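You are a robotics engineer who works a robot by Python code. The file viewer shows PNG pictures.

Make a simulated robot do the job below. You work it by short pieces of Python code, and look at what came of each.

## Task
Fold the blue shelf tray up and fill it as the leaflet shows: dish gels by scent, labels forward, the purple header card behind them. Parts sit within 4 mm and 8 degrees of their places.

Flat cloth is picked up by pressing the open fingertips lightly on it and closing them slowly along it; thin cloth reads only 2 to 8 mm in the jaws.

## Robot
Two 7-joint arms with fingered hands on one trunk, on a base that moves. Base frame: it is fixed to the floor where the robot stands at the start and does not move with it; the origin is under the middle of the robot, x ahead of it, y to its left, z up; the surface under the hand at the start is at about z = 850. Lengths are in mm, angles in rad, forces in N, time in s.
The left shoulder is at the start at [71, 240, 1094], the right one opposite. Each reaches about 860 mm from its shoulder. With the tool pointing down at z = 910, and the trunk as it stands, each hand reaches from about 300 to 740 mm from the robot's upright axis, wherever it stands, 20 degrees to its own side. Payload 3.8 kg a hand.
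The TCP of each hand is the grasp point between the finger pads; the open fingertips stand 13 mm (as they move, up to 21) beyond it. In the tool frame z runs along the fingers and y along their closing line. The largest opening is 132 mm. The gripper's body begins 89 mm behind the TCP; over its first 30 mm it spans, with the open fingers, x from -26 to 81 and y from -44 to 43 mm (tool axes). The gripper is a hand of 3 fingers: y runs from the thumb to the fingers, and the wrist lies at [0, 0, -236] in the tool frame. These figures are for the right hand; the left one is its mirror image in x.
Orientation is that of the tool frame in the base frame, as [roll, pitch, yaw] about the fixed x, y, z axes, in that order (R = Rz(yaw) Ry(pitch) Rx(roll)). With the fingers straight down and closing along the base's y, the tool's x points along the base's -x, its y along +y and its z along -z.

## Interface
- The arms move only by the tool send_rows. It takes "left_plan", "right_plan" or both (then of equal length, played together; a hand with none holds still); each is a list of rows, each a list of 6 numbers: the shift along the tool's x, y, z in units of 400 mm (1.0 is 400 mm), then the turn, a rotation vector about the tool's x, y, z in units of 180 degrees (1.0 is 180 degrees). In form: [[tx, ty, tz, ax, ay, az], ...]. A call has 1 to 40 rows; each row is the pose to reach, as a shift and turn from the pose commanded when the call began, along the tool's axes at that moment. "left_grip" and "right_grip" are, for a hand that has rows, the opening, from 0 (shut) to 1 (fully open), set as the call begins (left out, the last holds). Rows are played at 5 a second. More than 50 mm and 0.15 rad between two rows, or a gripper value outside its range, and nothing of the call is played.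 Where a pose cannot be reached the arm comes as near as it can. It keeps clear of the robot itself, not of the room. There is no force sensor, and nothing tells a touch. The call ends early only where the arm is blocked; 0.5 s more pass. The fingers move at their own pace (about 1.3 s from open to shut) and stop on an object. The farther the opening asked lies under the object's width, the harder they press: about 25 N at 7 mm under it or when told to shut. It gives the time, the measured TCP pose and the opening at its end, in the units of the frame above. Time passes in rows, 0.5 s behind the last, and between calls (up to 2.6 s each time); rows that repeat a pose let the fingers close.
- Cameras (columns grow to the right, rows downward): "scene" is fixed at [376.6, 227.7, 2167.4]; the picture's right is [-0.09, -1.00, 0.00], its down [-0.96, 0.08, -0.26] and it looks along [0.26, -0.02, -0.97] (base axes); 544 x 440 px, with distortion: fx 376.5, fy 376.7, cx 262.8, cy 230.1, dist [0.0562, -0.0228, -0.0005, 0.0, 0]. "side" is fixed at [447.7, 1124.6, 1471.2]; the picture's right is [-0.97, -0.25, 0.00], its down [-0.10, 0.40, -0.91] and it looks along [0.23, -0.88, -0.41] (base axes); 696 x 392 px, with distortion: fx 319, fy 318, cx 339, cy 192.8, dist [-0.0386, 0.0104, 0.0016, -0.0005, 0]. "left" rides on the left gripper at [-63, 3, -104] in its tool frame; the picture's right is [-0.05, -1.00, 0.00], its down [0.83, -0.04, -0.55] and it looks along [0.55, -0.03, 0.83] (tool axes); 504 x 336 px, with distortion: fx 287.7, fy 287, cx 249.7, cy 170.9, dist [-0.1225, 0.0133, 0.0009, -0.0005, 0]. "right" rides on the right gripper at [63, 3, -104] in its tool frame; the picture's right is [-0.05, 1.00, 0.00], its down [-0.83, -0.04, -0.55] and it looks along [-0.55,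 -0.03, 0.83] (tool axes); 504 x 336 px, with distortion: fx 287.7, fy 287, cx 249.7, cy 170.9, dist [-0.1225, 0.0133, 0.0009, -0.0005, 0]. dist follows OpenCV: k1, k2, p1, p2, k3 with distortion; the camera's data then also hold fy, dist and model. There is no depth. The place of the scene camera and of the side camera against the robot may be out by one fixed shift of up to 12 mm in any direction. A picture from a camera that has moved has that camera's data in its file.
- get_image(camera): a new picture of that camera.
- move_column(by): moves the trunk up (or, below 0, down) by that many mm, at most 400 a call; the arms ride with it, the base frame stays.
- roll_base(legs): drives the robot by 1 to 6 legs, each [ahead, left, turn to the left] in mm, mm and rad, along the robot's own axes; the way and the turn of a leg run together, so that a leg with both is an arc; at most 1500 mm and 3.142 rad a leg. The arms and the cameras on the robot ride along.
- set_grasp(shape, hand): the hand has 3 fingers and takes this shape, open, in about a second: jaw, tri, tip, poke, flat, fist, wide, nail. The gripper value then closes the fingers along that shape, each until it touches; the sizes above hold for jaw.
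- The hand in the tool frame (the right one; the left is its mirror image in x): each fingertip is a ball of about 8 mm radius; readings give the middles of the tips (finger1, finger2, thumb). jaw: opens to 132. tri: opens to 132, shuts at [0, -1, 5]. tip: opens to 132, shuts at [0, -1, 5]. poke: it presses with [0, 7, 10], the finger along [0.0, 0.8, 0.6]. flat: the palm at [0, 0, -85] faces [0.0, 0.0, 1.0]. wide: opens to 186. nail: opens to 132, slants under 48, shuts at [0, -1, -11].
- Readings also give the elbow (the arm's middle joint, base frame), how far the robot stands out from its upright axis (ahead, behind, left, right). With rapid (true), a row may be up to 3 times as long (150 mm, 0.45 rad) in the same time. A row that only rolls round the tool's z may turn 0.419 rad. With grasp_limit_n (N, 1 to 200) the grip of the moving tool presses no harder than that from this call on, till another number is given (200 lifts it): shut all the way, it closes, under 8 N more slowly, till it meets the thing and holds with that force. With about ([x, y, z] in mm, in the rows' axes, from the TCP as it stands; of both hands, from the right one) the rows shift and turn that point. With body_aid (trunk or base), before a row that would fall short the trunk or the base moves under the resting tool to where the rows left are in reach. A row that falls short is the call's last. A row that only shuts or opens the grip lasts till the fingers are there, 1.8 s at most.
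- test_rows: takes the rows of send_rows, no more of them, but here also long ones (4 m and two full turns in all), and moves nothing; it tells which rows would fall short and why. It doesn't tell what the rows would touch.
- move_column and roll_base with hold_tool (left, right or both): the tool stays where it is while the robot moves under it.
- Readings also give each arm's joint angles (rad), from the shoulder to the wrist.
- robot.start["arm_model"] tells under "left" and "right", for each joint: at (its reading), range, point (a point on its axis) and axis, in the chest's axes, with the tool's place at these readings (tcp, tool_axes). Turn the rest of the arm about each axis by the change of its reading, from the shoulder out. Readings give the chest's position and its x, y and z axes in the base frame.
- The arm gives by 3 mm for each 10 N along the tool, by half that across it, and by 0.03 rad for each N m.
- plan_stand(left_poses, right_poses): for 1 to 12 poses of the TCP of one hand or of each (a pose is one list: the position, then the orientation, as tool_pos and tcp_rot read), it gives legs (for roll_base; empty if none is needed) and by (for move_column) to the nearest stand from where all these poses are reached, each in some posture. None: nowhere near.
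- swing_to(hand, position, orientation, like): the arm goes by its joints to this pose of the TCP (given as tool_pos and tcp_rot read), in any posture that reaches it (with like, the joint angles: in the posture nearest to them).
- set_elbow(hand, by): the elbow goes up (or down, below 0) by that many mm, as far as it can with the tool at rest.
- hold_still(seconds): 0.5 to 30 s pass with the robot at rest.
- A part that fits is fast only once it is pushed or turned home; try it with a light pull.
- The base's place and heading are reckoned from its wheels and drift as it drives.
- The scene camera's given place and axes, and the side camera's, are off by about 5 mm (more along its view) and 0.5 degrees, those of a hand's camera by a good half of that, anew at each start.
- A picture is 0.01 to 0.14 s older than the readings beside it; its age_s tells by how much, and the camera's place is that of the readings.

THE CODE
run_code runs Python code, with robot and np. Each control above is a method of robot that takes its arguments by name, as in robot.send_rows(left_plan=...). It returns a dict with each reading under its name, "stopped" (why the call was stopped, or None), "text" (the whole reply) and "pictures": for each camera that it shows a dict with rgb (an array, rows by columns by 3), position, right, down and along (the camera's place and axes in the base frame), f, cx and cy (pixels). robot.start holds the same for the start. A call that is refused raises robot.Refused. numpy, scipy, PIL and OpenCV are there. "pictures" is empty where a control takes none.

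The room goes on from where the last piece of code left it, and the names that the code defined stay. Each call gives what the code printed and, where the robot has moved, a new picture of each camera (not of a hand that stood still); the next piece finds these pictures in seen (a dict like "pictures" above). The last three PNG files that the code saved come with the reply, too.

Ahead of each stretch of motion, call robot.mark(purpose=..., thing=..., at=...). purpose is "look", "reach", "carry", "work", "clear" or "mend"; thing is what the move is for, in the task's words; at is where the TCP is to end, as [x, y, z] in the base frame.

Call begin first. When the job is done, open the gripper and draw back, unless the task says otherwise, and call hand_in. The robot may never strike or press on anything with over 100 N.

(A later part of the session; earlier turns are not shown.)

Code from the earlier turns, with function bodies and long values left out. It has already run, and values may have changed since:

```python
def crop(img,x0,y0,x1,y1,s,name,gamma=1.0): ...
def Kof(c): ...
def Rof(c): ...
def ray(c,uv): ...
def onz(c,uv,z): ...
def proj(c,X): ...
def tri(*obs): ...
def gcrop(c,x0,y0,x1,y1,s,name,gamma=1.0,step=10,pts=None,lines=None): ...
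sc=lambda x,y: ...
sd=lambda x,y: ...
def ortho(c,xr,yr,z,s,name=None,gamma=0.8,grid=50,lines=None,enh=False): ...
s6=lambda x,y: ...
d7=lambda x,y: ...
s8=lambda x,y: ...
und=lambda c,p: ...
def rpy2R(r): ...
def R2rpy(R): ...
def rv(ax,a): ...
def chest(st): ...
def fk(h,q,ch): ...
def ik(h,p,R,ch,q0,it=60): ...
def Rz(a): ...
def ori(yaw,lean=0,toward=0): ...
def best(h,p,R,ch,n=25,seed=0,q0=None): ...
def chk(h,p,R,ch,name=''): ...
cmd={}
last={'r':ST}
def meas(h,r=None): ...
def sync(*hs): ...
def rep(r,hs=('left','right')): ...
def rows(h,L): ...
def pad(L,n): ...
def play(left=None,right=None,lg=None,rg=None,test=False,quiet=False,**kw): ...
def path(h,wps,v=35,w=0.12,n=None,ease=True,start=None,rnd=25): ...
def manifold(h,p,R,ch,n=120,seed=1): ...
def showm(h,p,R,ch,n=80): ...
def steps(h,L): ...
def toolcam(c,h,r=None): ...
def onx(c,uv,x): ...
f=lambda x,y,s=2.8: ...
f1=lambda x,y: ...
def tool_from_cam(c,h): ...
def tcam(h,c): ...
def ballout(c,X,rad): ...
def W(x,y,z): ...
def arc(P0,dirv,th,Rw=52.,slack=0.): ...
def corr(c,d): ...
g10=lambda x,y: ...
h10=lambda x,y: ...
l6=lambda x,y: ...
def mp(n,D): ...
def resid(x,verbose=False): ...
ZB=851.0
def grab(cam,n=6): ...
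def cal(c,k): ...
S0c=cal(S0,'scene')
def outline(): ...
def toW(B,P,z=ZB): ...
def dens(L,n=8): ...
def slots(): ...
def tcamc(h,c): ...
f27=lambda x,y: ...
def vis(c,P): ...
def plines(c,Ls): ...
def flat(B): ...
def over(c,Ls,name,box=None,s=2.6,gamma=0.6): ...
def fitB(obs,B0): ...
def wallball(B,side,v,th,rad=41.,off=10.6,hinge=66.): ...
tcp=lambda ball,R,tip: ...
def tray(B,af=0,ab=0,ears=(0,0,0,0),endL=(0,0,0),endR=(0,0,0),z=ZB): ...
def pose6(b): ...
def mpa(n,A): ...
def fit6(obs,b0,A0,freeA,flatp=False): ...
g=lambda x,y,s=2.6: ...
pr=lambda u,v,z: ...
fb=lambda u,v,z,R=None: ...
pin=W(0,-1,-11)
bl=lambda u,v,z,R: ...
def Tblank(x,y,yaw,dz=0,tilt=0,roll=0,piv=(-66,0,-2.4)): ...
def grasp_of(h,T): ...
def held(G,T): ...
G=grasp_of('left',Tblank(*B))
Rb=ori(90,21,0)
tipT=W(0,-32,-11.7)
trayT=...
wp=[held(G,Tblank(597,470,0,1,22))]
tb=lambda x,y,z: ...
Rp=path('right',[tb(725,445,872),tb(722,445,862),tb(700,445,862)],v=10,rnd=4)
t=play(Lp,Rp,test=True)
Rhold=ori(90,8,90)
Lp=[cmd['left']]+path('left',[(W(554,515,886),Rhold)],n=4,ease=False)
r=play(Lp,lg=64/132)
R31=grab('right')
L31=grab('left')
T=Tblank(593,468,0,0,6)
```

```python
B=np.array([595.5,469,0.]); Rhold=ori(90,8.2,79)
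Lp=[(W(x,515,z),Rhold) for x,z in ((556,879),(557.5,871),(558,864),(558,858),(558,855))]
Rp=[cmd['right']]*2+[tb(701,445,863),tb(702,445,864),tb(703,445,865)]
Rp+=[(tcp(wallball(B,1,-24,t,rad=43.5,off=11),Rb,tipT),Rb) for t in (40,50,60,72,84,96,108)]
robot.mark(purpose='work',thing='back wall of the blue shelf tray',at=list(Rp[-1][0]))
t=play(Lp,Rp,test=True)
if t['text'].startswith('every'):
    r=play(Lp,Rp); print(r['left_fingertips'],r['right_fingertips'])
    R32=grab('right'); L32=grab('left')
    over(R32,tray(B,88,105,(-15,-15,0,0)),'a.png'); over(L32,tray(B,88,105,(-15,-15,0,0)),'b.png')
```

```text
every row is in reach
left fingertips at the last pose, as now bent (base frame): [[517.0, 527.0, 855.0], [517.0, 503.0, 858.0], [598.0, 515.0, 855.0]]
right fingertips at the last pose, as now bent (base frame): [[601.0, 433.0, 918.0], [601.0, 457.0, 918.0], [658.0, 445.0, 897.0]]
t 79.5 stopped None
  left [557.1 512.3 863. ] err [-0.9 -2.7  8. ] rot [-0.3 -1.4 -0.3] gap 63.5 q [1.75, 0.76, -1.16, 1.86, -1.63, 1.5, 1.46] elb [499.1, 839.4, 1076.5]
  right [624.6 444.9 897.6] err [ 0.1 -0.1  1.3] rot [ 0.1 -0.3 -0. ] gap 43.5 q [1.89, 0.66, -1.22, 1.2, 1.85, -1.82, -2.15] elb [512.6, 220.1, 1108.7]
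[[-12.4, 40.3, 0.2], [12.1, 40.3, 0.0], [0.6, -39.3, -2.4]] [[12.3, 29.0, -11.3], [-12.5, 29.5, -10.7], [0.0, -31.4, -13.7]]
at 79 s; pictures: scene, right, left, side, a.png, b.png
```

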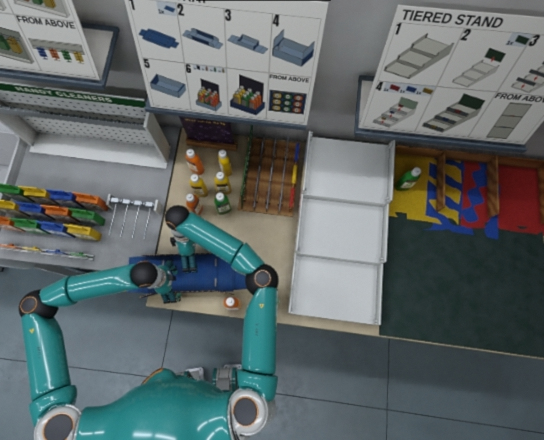

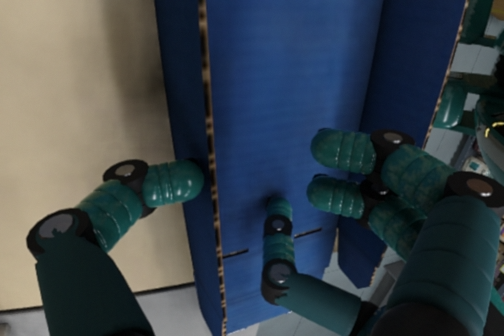

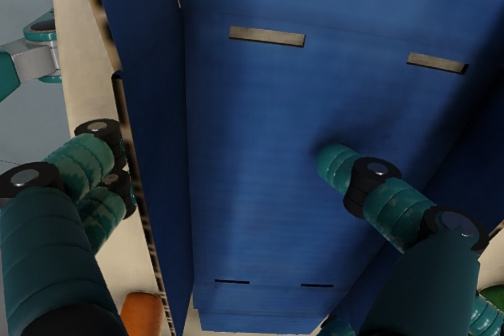

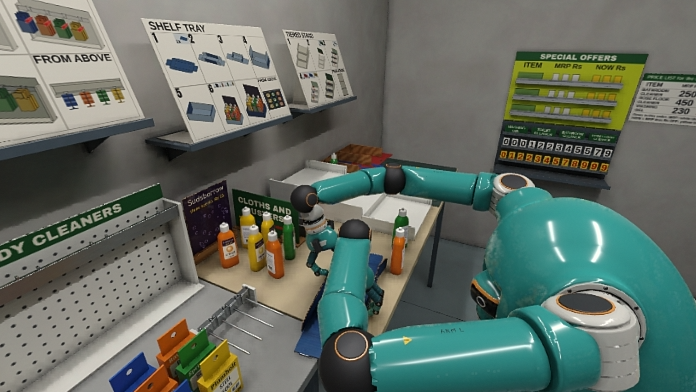

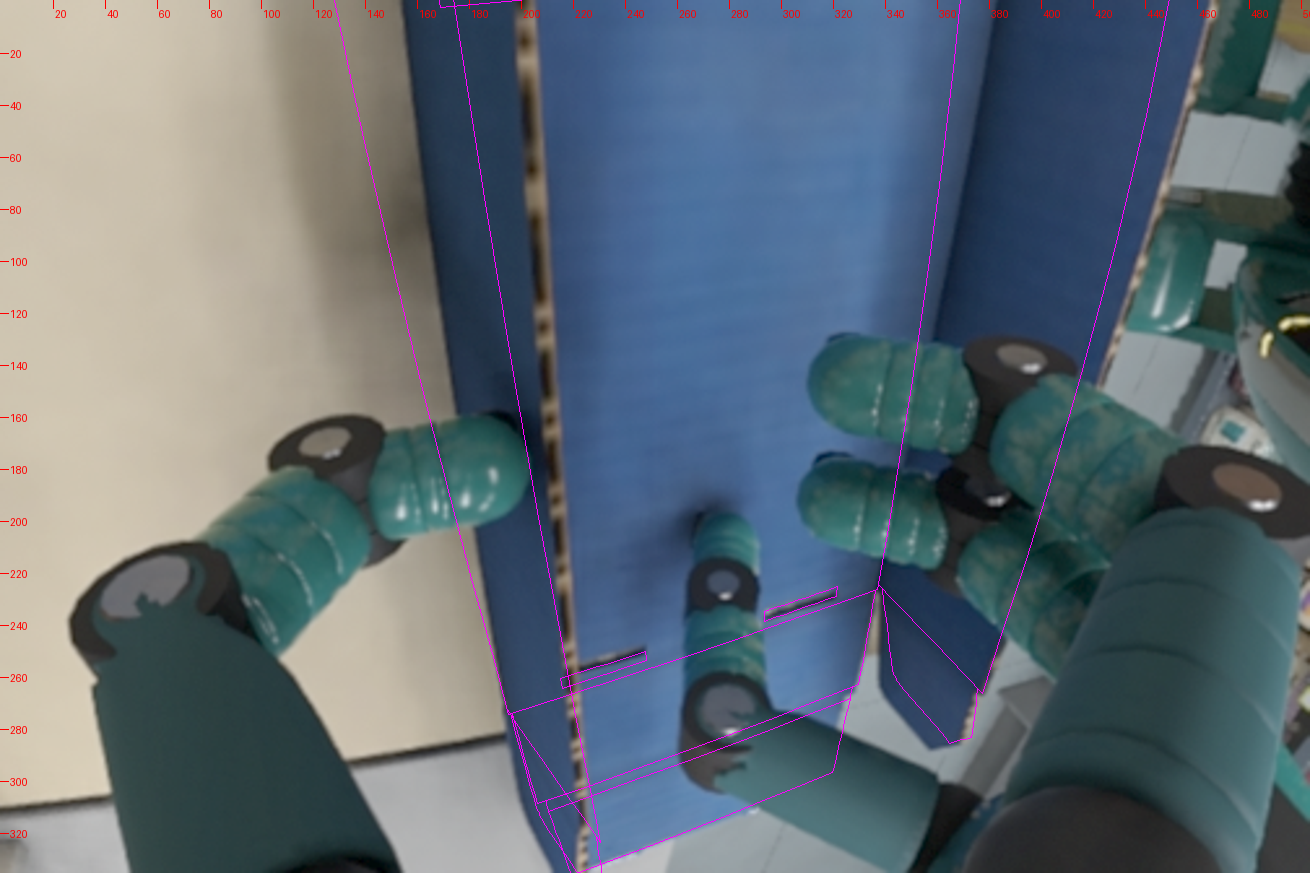

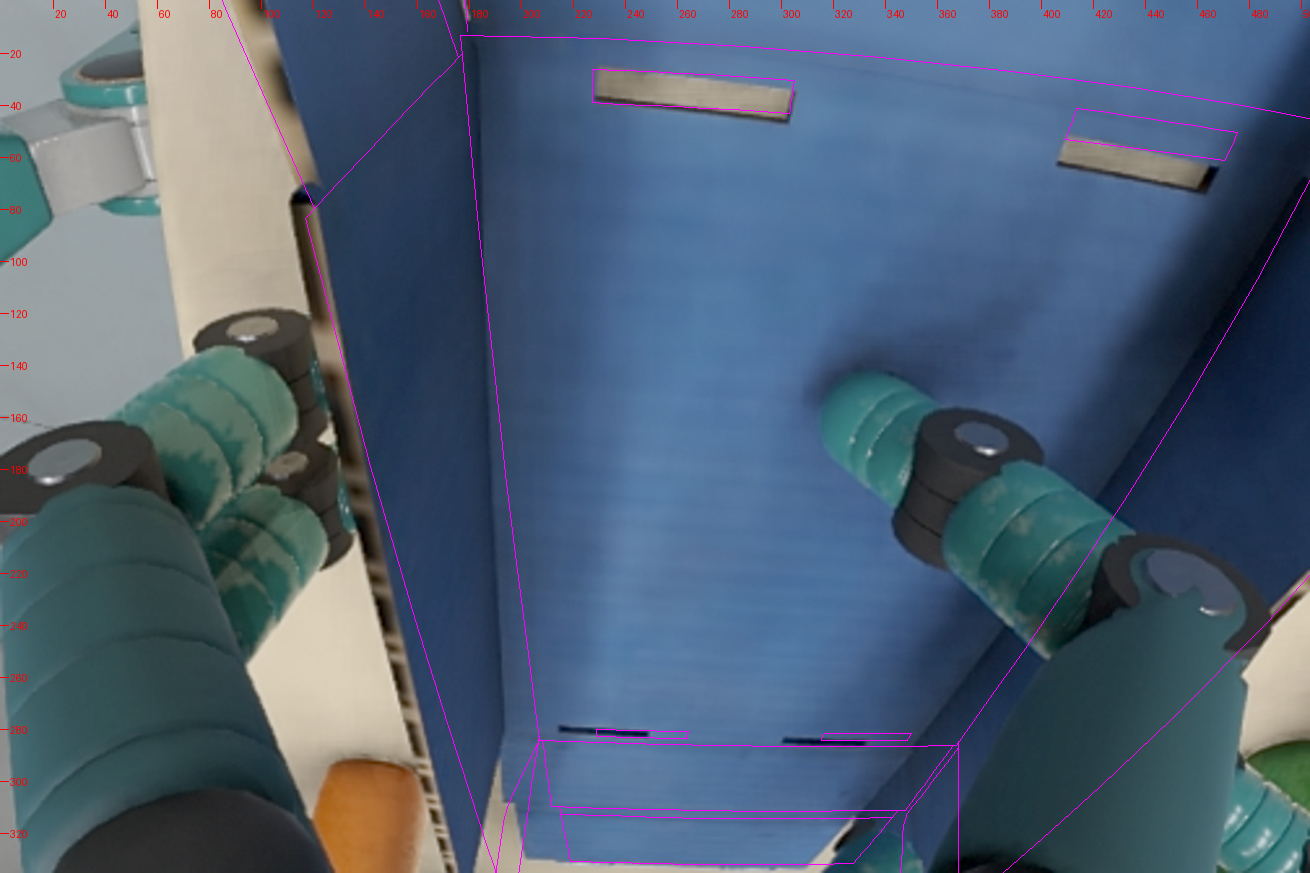

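```python
oL={'sFLo':g(596,83),'sFLi':g(793,106),'sBLi':g(1062,151),'sBLo':g(1213,179),'sFRo':g(558,730),'sFRi':g(649,734),'sBRi':g(782,739),'sBRo':g(866,742),'wFL':g(311,197)}
oR={'sBLi':g(646,650),'sFLi':g(765,615),'sFLo':g(836,595),'wBL':g(588,868)}
x2=fit6([(L32,oL),(R32,oR)],[*B,ZB,0,0],{'F':88,'B':105},['F','B'],flatp=True)
B=x2[:3]
over(R32,tray(B,x2[6],x2[7],(-15,-15,0,0)),'a.png'); over(L32,tray(B,x2[6],x2[7],(-15,-15,0,0)),'b.png')
S32=grab('scene'); over(S32,tray(B,x2[6],x2[7],(-15,-15,0,0)),'c.png',box=(110,220,280,320),s=7)
for h,tp in (('left',W(0,40.3,0)),('left',W(0,-40,-2)),('right',tipT)):
    p,R=meas(h); print(h,(p+R@tp-toW(B,(0,0)))@Rz(B[2]))
```

```text
fit [589.8, 466.9, -3.6, 851.0, 0.0, -0.0, 88.6, 98.3] rms 2.18
left [-75.7  41.1  12.1]
left [ 4.5 45.8 13.8]
right [ 70.1 -17.6  46.3]
at 79 s; pictures: a.png, b.png, c.png
```

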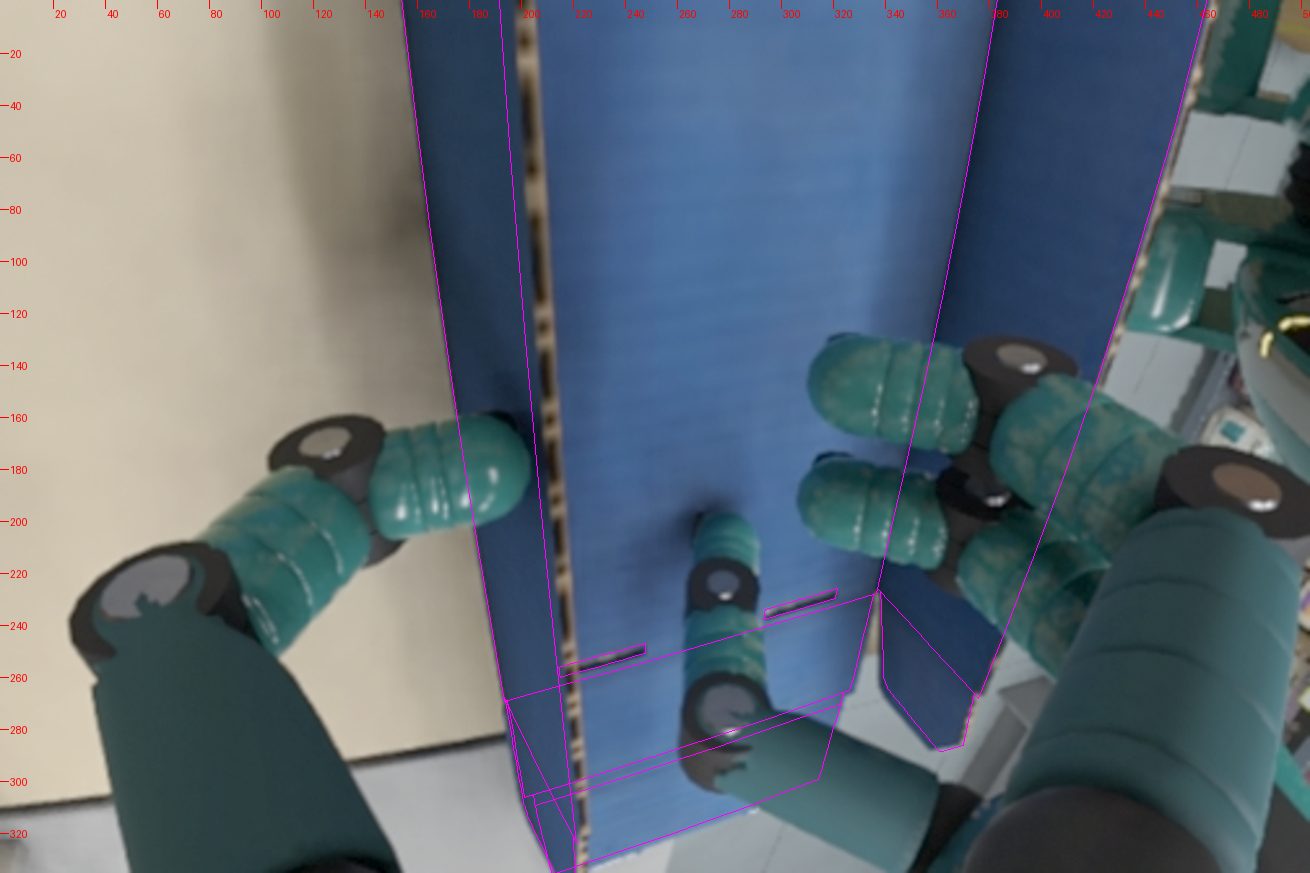

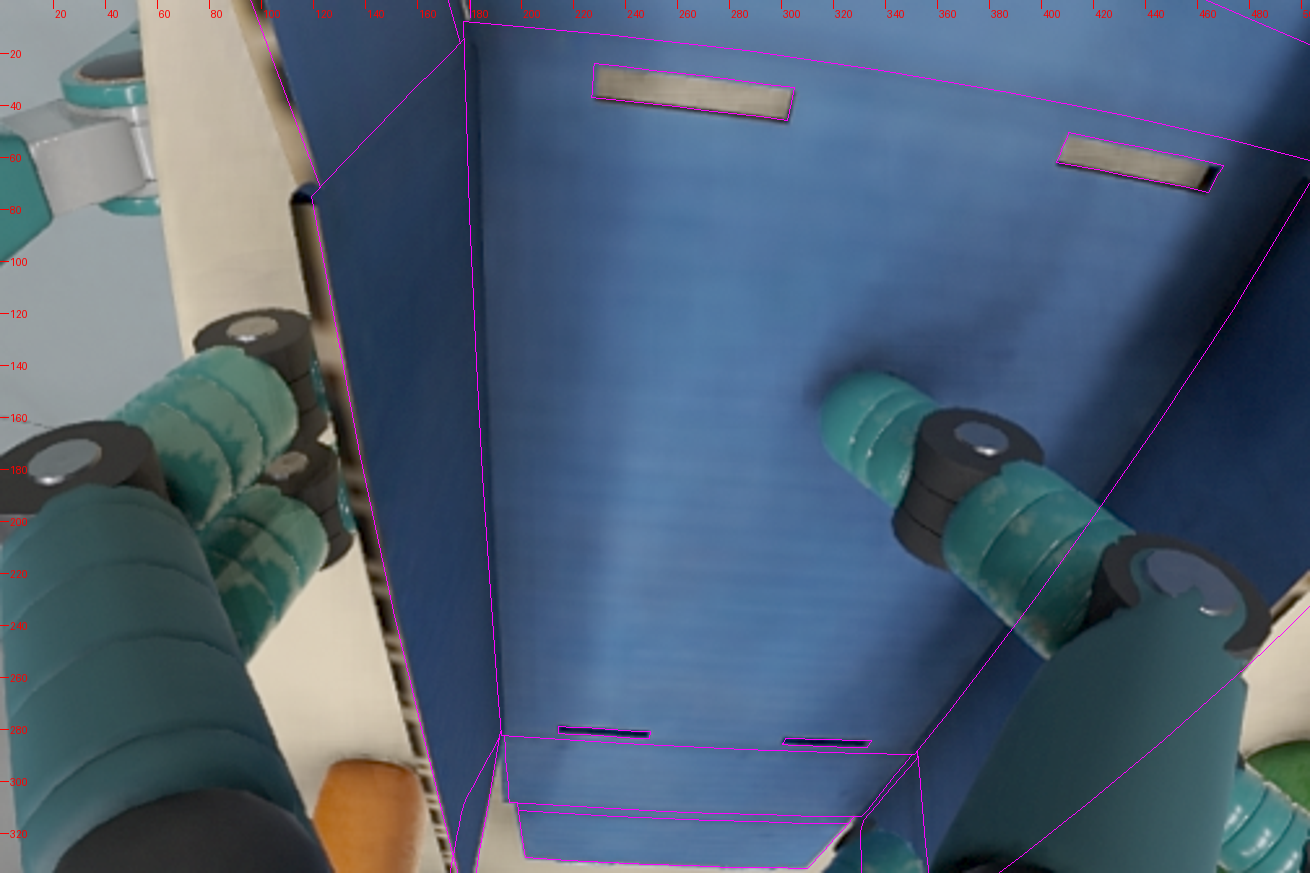

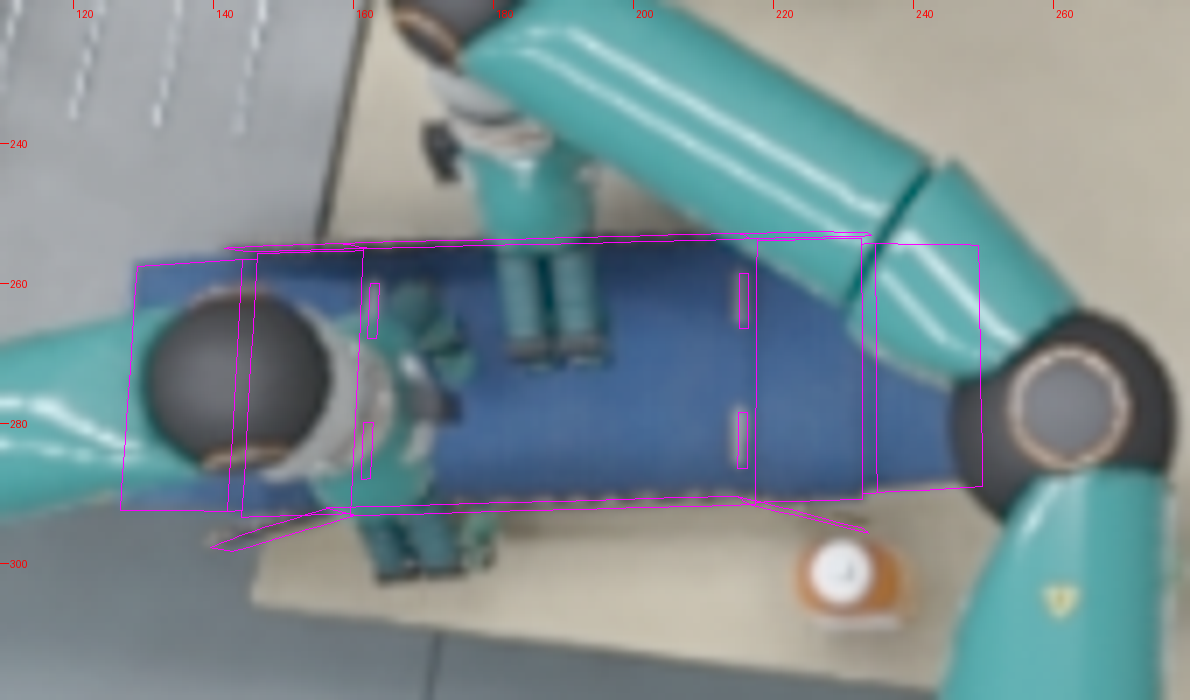

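```python
def Rbk(a,lean=21): return rv([1,0,0],np.radians(a))@ori(90+B[2]*min(1,a/8),lean,B[2])
seq=((101,-10,5),(104,0,10),(110,10,15),(119,16,16),(129,18,16),(139,18,16),(147,18,16),(153,18,16),(156,18,16))
Rp=[(tcp(wallball(B,1,v_,t,rad=44,off=11),Rbk(a),tipT),Rbk(a)) for t,v_,a in seq]
p0=cmd['left'][0]
Lp=[(p0,Rhold)]*3+[(p0+W(-d,0,0),Rhold) for d in (4,9,14)]
robot.mark(purpose='work',thing='back wall of the blue shelf tray',at=list(Rp[-1][0]))
t=play(Lp,Rp,test=True)
if t['text'].startswith('every'):
    r=play(Lp,Rp); print(r['left_fingertips'],r['right_fingertips'])
    R33=grab('right'); L33=grab('left')
    over(R33,tray(B,88,150,(-15,-15,0,0)),'a.png'); over(L33,tray(B,88,150,(-15,-15,0,0)),'b.png')
```

```text
every row is in reach
left fingertips at the last pose, as now bent (base frame): [[503.0, 527.0, 855.0], [503.0, 503.0, 858.0], [582.0, 515.0, 856.0]]
right fingertips at the last pose, as now bent (base frame): [[563.0, 469.0, 898.0], [565.0, 492.0, 905.0], [621.0, 482.0, 881.0]]
t 81.8 stopped None
  left [545.4 513.6 861.4] err [ 1.4 -1.4  6.4] rot [-0.1 -1.6 -0. ] gap 64.3 q [1.75, 0.77, -1.16, 1.91, -1.64, 1.5, 1.51] elb [496.7, 840.8, 1074.2]
  right [590.1 484.3 889.3] err [ 3.  -0.5  9.2] rot [ 0.1 -1.  -0.2] gap 44.1 q [1.74, 0.77, -1.1, 1.45, 1.91, -1.58, -2.06] elb [497.9, 173.6, 1075.2]
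[[-12.4, 40.3, 0.2], [12.1, 40.3, 0.0], [1.1, -43.1, -1.2]] [[12.3, 29.0, -11.3], [-12.5, 29.5, -10.7], [0.0, -30.2, -13.0]]
at 82 s; pictures: scene, right, left, side, a.png, b.png
```

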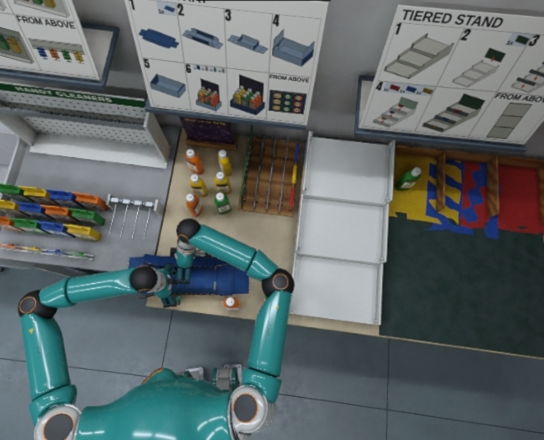

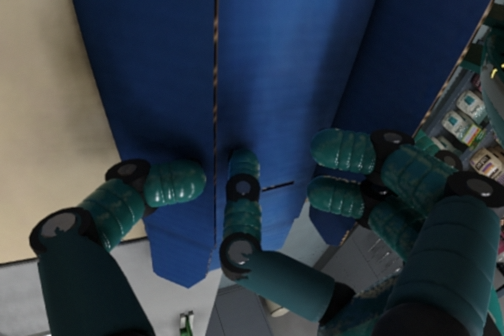

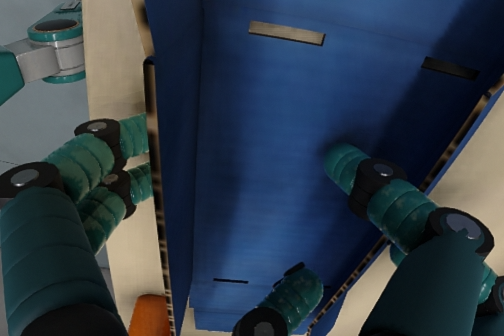

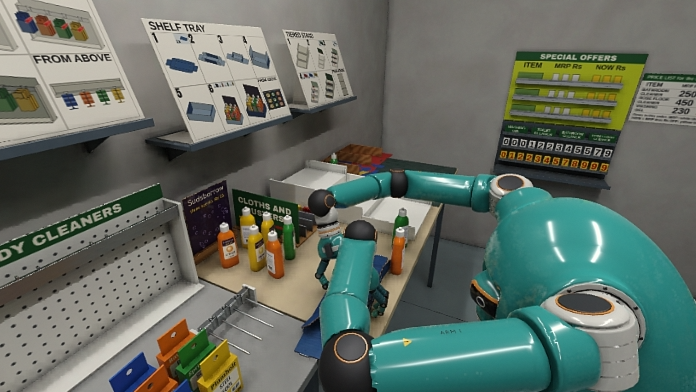

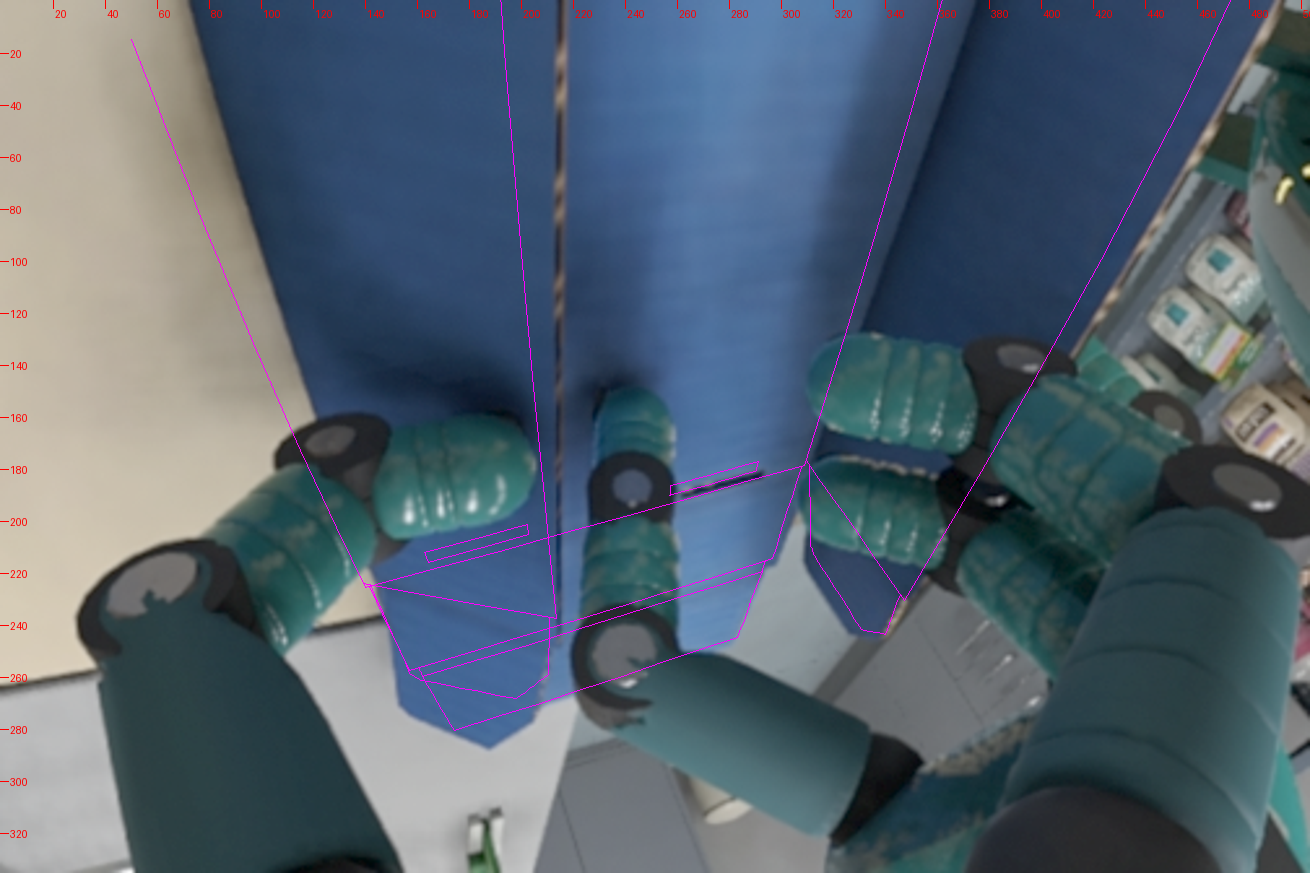

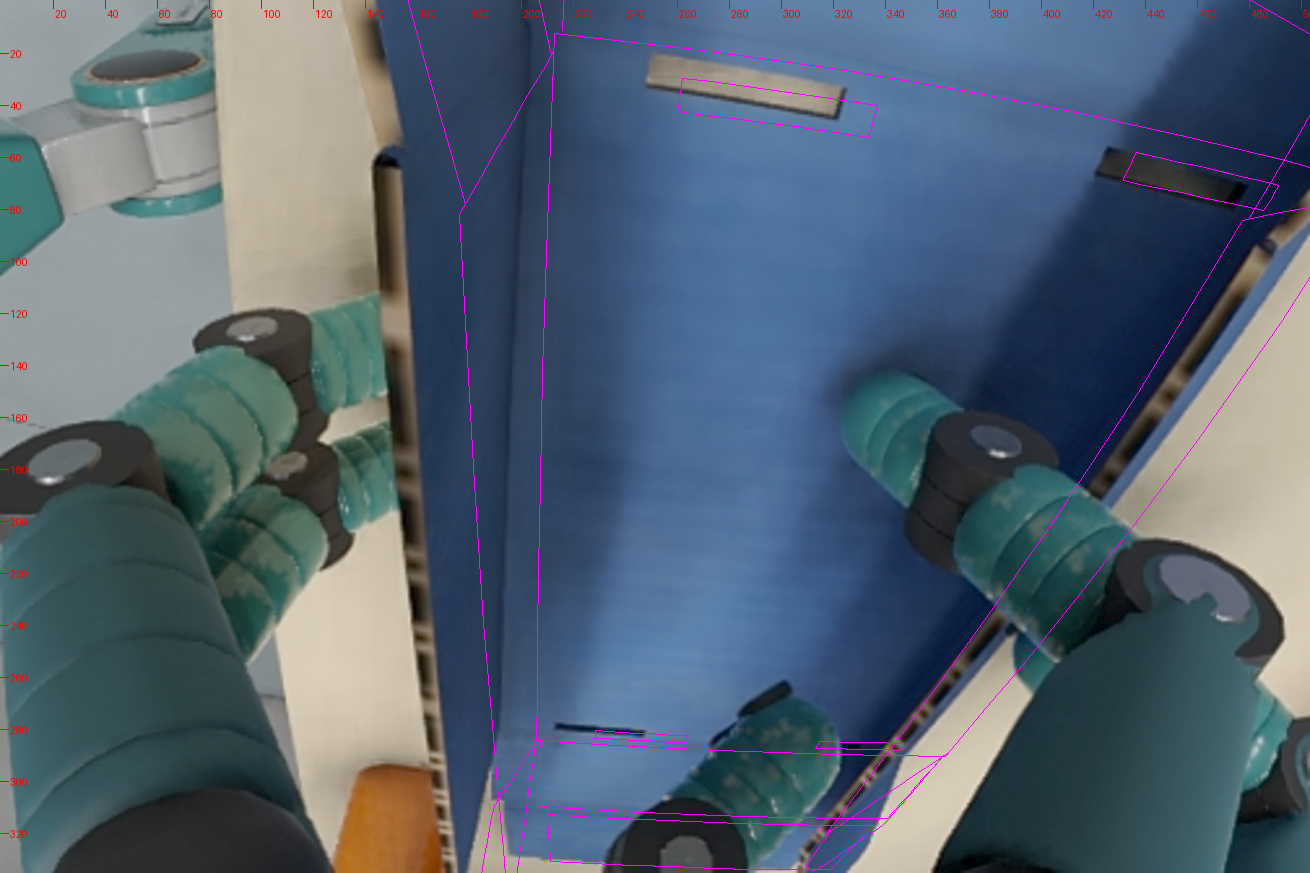

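```python
import inspect
S34=grab('scene',4); D34=grab('side',4); L34=grab('left',4); R34=grab('right',4)
B=np.array([583,467,-5.5])
Ls=tray(B,88,148,ears=(-15,-15,-15,-15))
over(L34,Ls,'a.png'); over(R34,Ls,'b.png')
ortho(S34,(380,1120),(100,760),ZB,1.5,'c.png',lines=Ls)
```

```text
at 82 s; pictures: a.png, b.png, c.png
```

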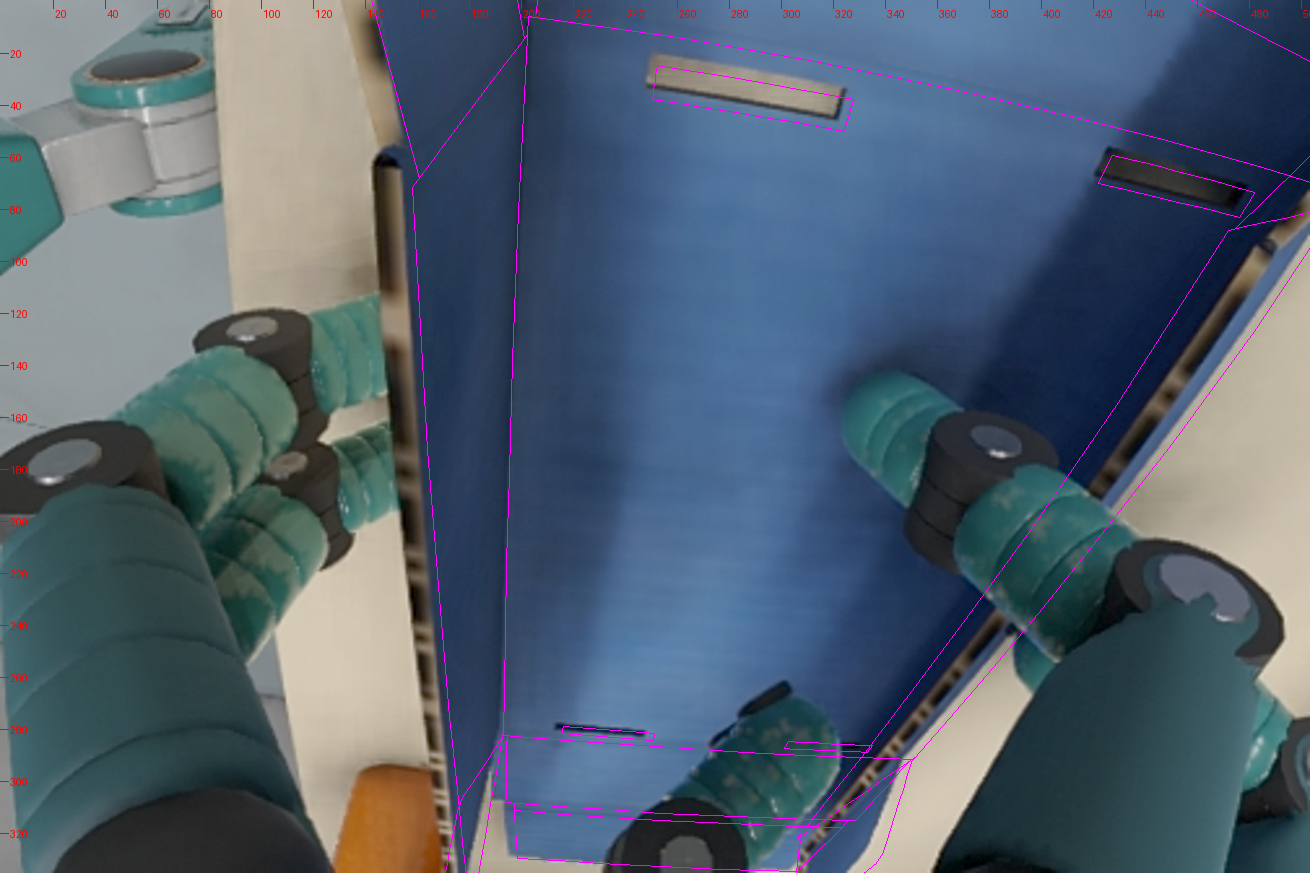

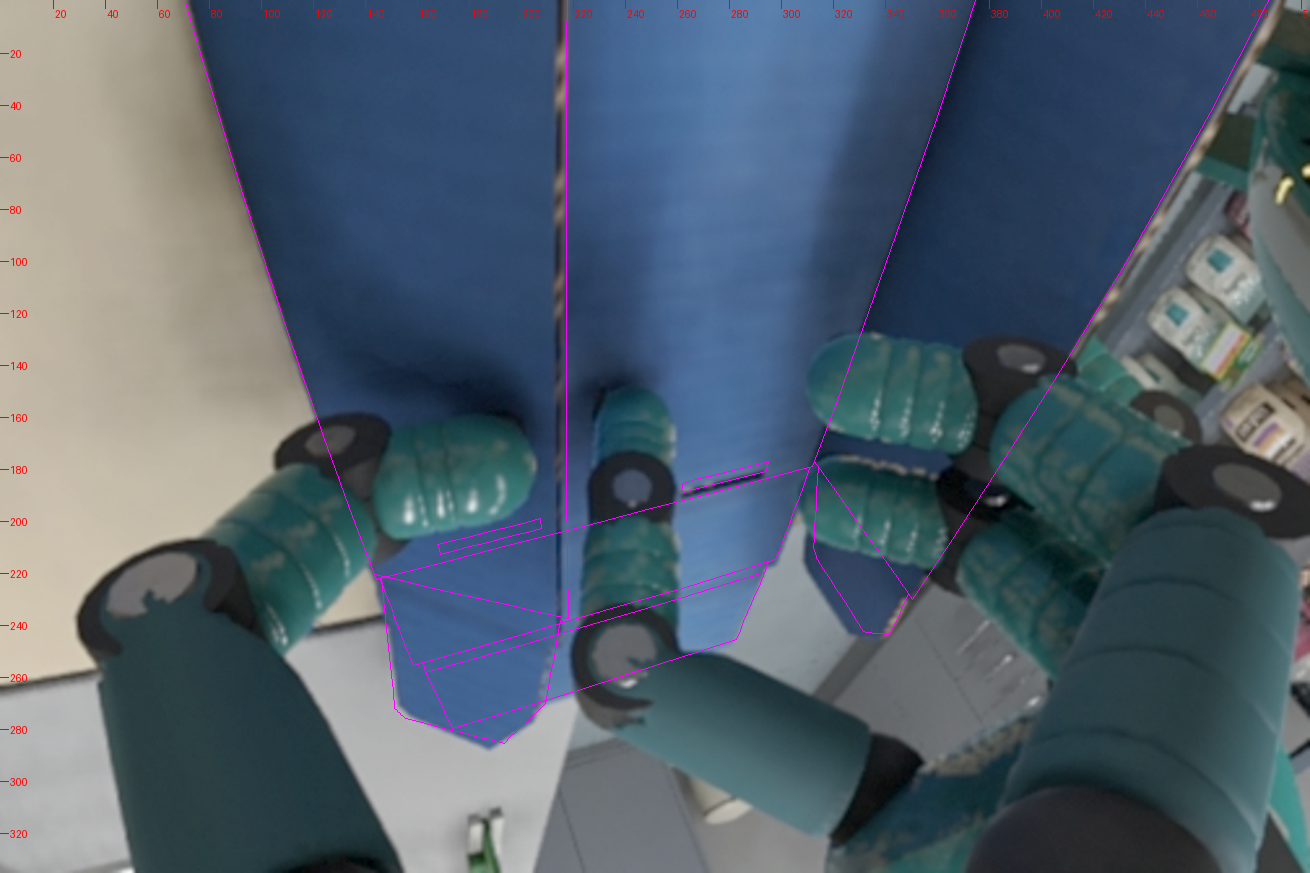

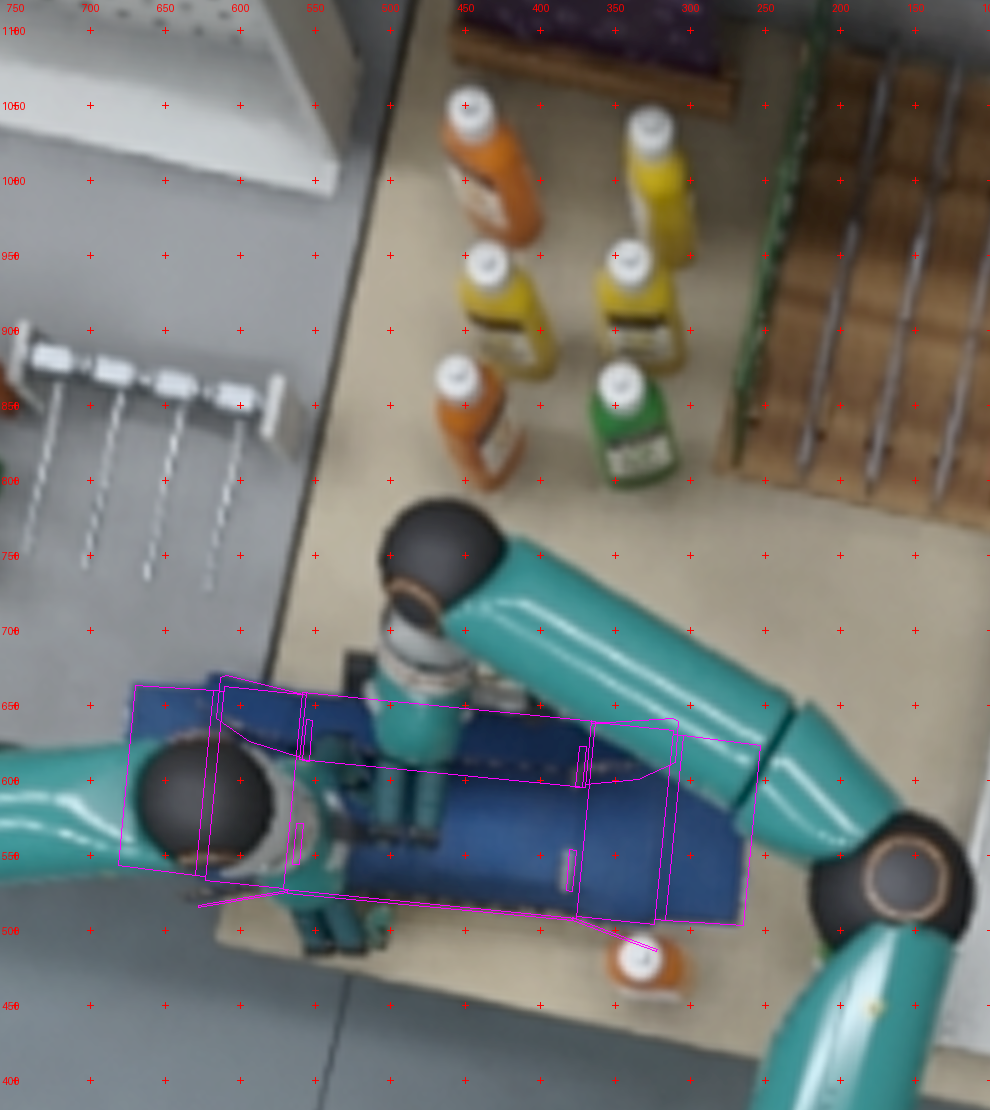

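```python
# O_front unchanged?
box=(180,240,230,300)
p=proj(S34,W(470,322.6,998)); print(p)
x0,y0=int(p[0])-20,int(p[1])-20
a=np.hstack([S0c['rgb'][y0:y0+40,x0:x0+40],S34['rgb'][y0:y0+40,x0:x0+40]]); crop(a,0,0,80,40,12,'a.png')
x=fit6([(L34,{'sFLo':g(649,71),'sFLi':g(842,103),'sBLi':g(1101,163),'sBLo':g(1246,197),'sFRo':g(556,727),'sFRi':g(648,734)}),(R34,{'sFLi':g(683,492),'sFLo':g(764,474)})],[583,467,-5.5,ZB,0,0],{'F':88,'B':148},[],flatp=True)
B=x[:3].copy()
Bn=np.array([610,450,10.])
ch=chest(last['r'])
def earpose(h,B,v,z=31,dl=10.6,lean=0,u=0):
    s=1 if h=='left' else -1
    R=ori(90+B[2]-s*dl,lean,B[2]+s*90); return tcp(toW(B,(u,s*v,z-12)),R,W(s*6,0,12)),R
for h in ('left','right'):
    for v,dl in ((130,4),(55,10.6),(30,10.6)):
        p,R=earpose(h,Bn,v,dl=dl); print(p); chk(h,p,R,ch)
print((cmd['right'][0]+cmd['right'][1]@tipT-W(B[0],B[1],ZB))@Rz(B[2]))
for th in (150,140,120,100,75): print(th,tcp(wallball(B,1,10,th,44,11),Rbk(16),tipT))
```

```text
[229.5 301.3]
fit [581.6, 468.4, -5.8, 851.0, 0.0, 0.0] rms 0.87
[586.8 584.  882. ]
 left margin 0.34 [1.76, 0.86, -1.12, 1.82, -1.6, 1.67, 1.44] elbow [ 490.   865.6 1090.3] wrist [ 586.7  583.9 1118.4]
[600.5 510.2 882. ]
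 left margin 0.45 [1.94, 0.67, -1.3, 1.62, -1.53, 1.56, 1.35] elbow [ 510.1  795.3 1120.6] wrist [ 600.3  510.2 1118.4]
[604.9 485.5 882. ]
 left margin 0.46 [1.97, 0.6, -1.33, 1.54, -1.52, 1.54, 1.35] elbow [ 513.   770.2 1125.1] wrist [ 604.7  485.6 1118.4]
[634.  316.2 882. ]
 right margin 0.61 [1.97, 1.16, -1.51, 1.75, 1.73, -1.4, -2.39] elbow [ 449.5   85.3 1164.5] wrist [ 634.   316.2 1118.5]
[621.7 390.2 882. ]
 right margin 0.63 [2.04, 1.0, -1.55, 1.74, 1.75, -1.38, -2.34] elbow [ 477.4  133.5 1170.4] wrist [ 621.6  390.3 1118.4]
[617.3 414.8 882. ]
 right margin 0.61 [2.03, 0.94, -1.51, 1.73, 1.73, -1.4, -2.29] elbow [ 486.2  150.  1164.4] wrist [ 617.3  414.9 1118.4]
[37.8 18.5 27.9]
150 [581.9 478.1 884. ]
140 [587.9 477.5 889.2]
120 [602.  476.1 896.1]
100 [617.6 474.5 897.7]
75 [636.3 472.6 892.1]
at 82 s; pictures: a.png
```

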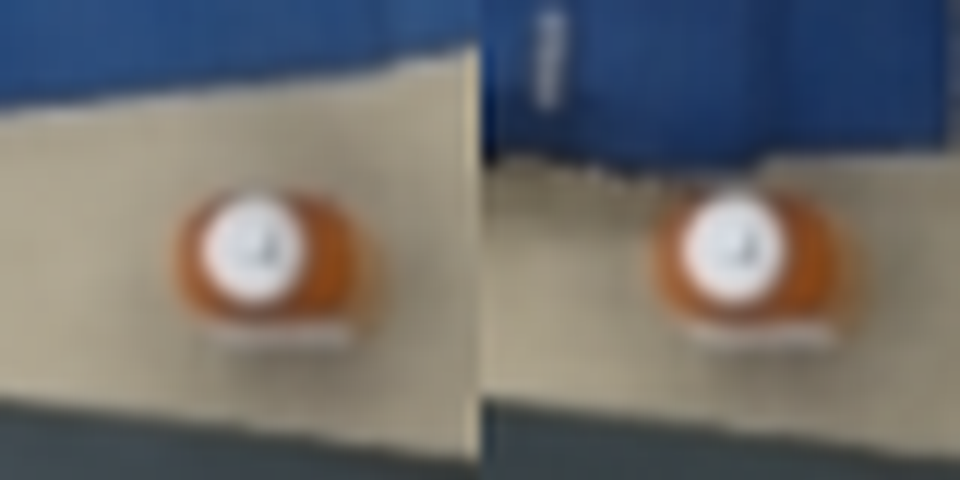

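```python
robot.mark(purpose='work',thing='back wall of the blue shelf tray',at=[587,485,880])
robot.hold_still(seconds=3)
pR,RR=earpose('right',Bn,130,z=88,dl=4)
robot.mark(purpose='clear',thing='back wall of the blue shelf tray',at=[float(x) for x in pR])
arc=[(tcp(wallball(B,1,18,th,44,11),Rbk(16),tipT),Rbk(16)) for th in (140,120,100,78)]
L1=path('right',arc,v=13,ease=False,rnd=8)
up=(arc[-1][0]+W(8,-8,42),Rbk(13))
L2=path('right',[up,(pR,RR)],v=32,start=L1[-1],rnd=20)
L=L1+L2; print(len(L),steps('right',L))
r=play(right=L)
S35=grab('scene',3); L35=grab('left',3); R35=grab('right',3)
Ls=tray(B,88,85,ears=(-15,-15,-15,-15))
over(L35,Ls,'a.png'); over(R35,Ls,'b.png')
```

```text
14 (np.float64(28.264532224004917), 0.097266976583963)
t 88.0 stopped None
  right [634.3 316.1 939.3] err [ 0.3 -0.1  0.3] rot [-0.  -0.2  0. ] gap 47.1 q [1.81, 1.14, -1.11, 1.72, 1.67, -1.69, -2.38] elb [451.0, 80.1, 1134.8]
at 88 s; pictures: scene, right, side, a.png, b.png
```

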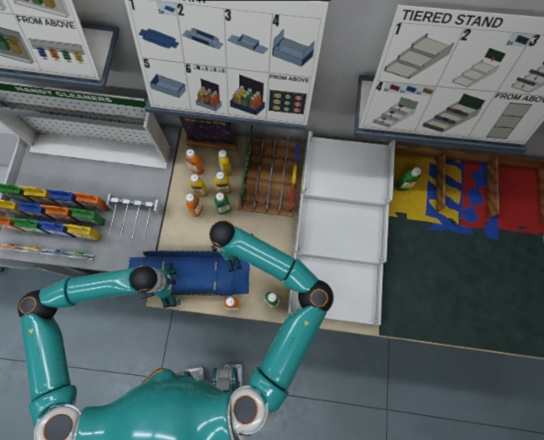

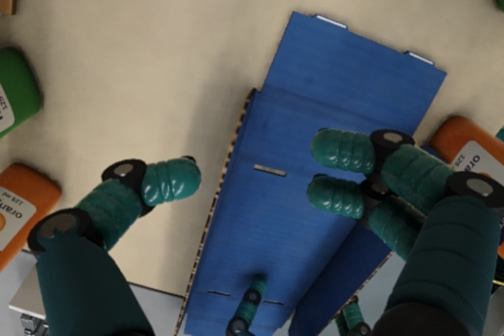

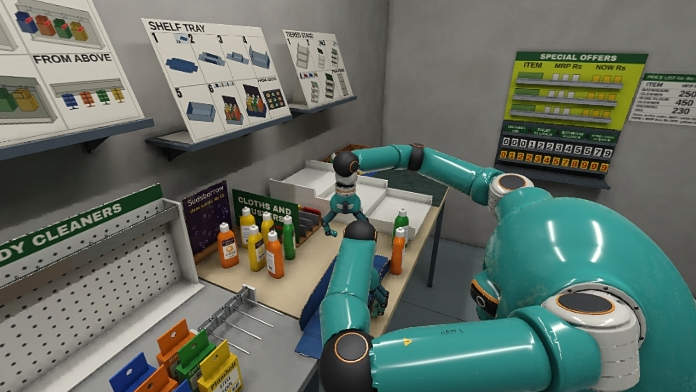

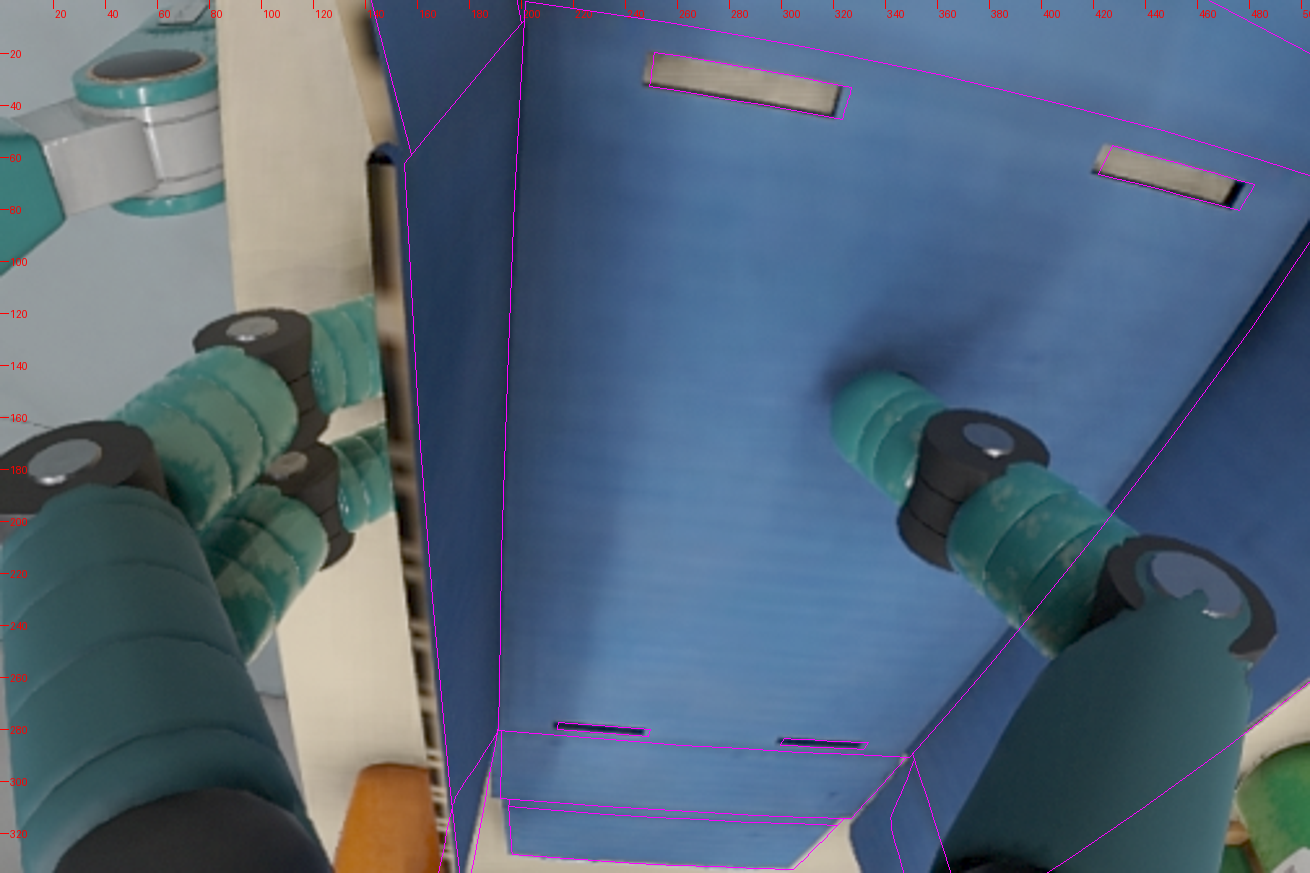

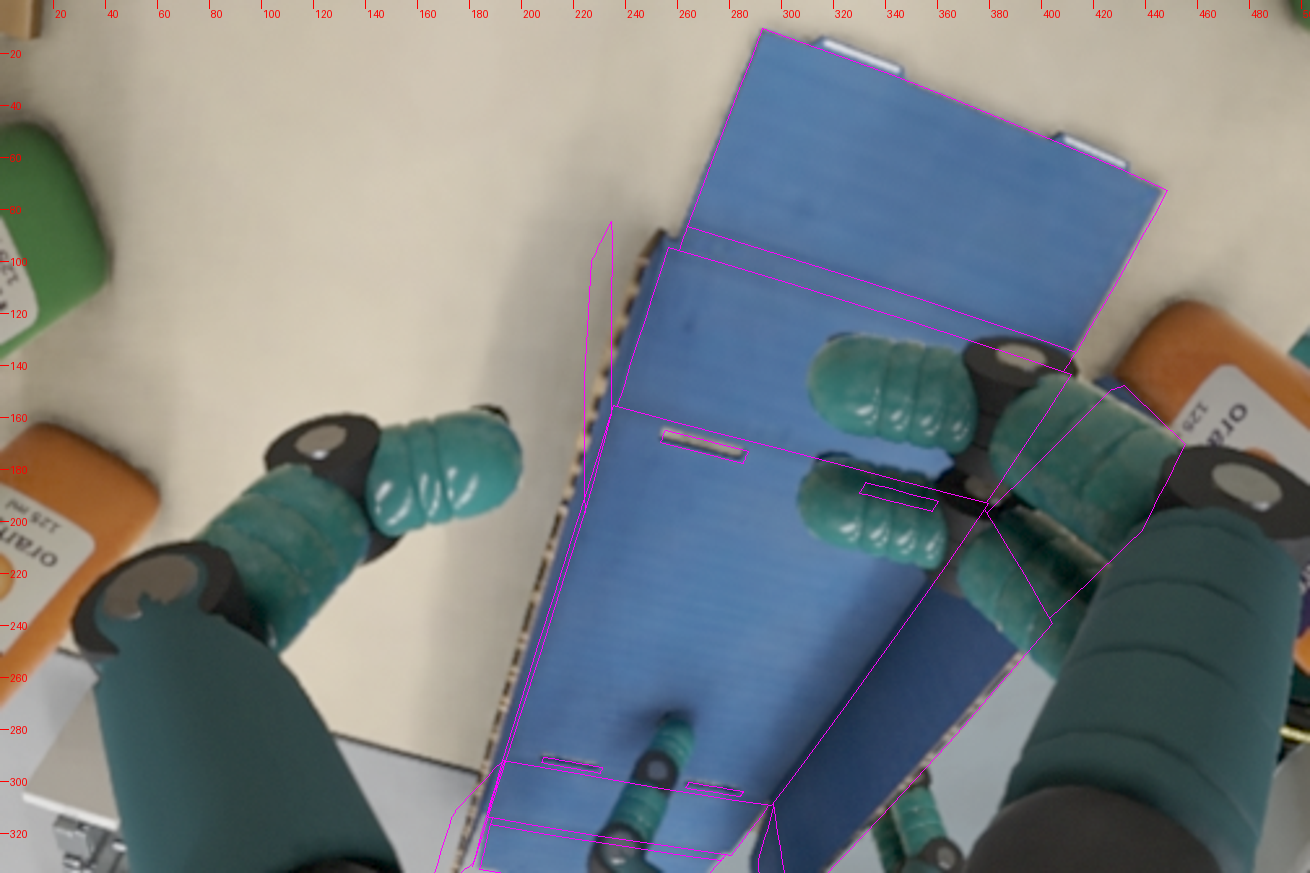

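```python
Rp=ori(90+B[2],8,90+B[2]); pw=toW(B,(-68,42,23))
p=tcp(pw,Rp,pin); print(p,cmd['left'][0])
robot.mark(purpose='reach',thing='front wall of the blue shelf tray',at=[float(x) for x in p])
L=path('left',[(cmd['left'][0]+W(0,0,10),cmd['left'][1]),(p+W(0,0,1),Rp)],v=12,rnd=6); print(len(L),steps('left',L))
r=play(left=L,quiet=True)
r=play(left=[cmd['left']],lg=0,grasp_limit_n=200)
print(r['left_fingertips'])
L36=grab('left',3); R36=grab('right',3)
Ls=tray(B,88,86,ears=(-10,-10,0,0))
over(L36,Ls,'a.png'); over(R36,Ls,'b.png')
```

```text
[517.1 515.7 863.1] [544. 515. 855.]
5 (np.float64(11.872946461334902), 0.045719251592165715)
t 92.4 stopped None
  left [516.1 515.9 863.7] err [-1.   0.2 -0.4] rot [-0.1  0.2  0.2] gap 0.0 q [1.74, 0.78, -1.16, 2.01, -1.63, 1.51, 1.49] elb [493.7, 845.2, 1076.1]
[[-12.2, 3.9, -11.2], [12.3, 3.7, -11.2], [-0.5, -10.7, -13.1]]
at 92 s; pictures: scene, left, side, a.png, b.png
```

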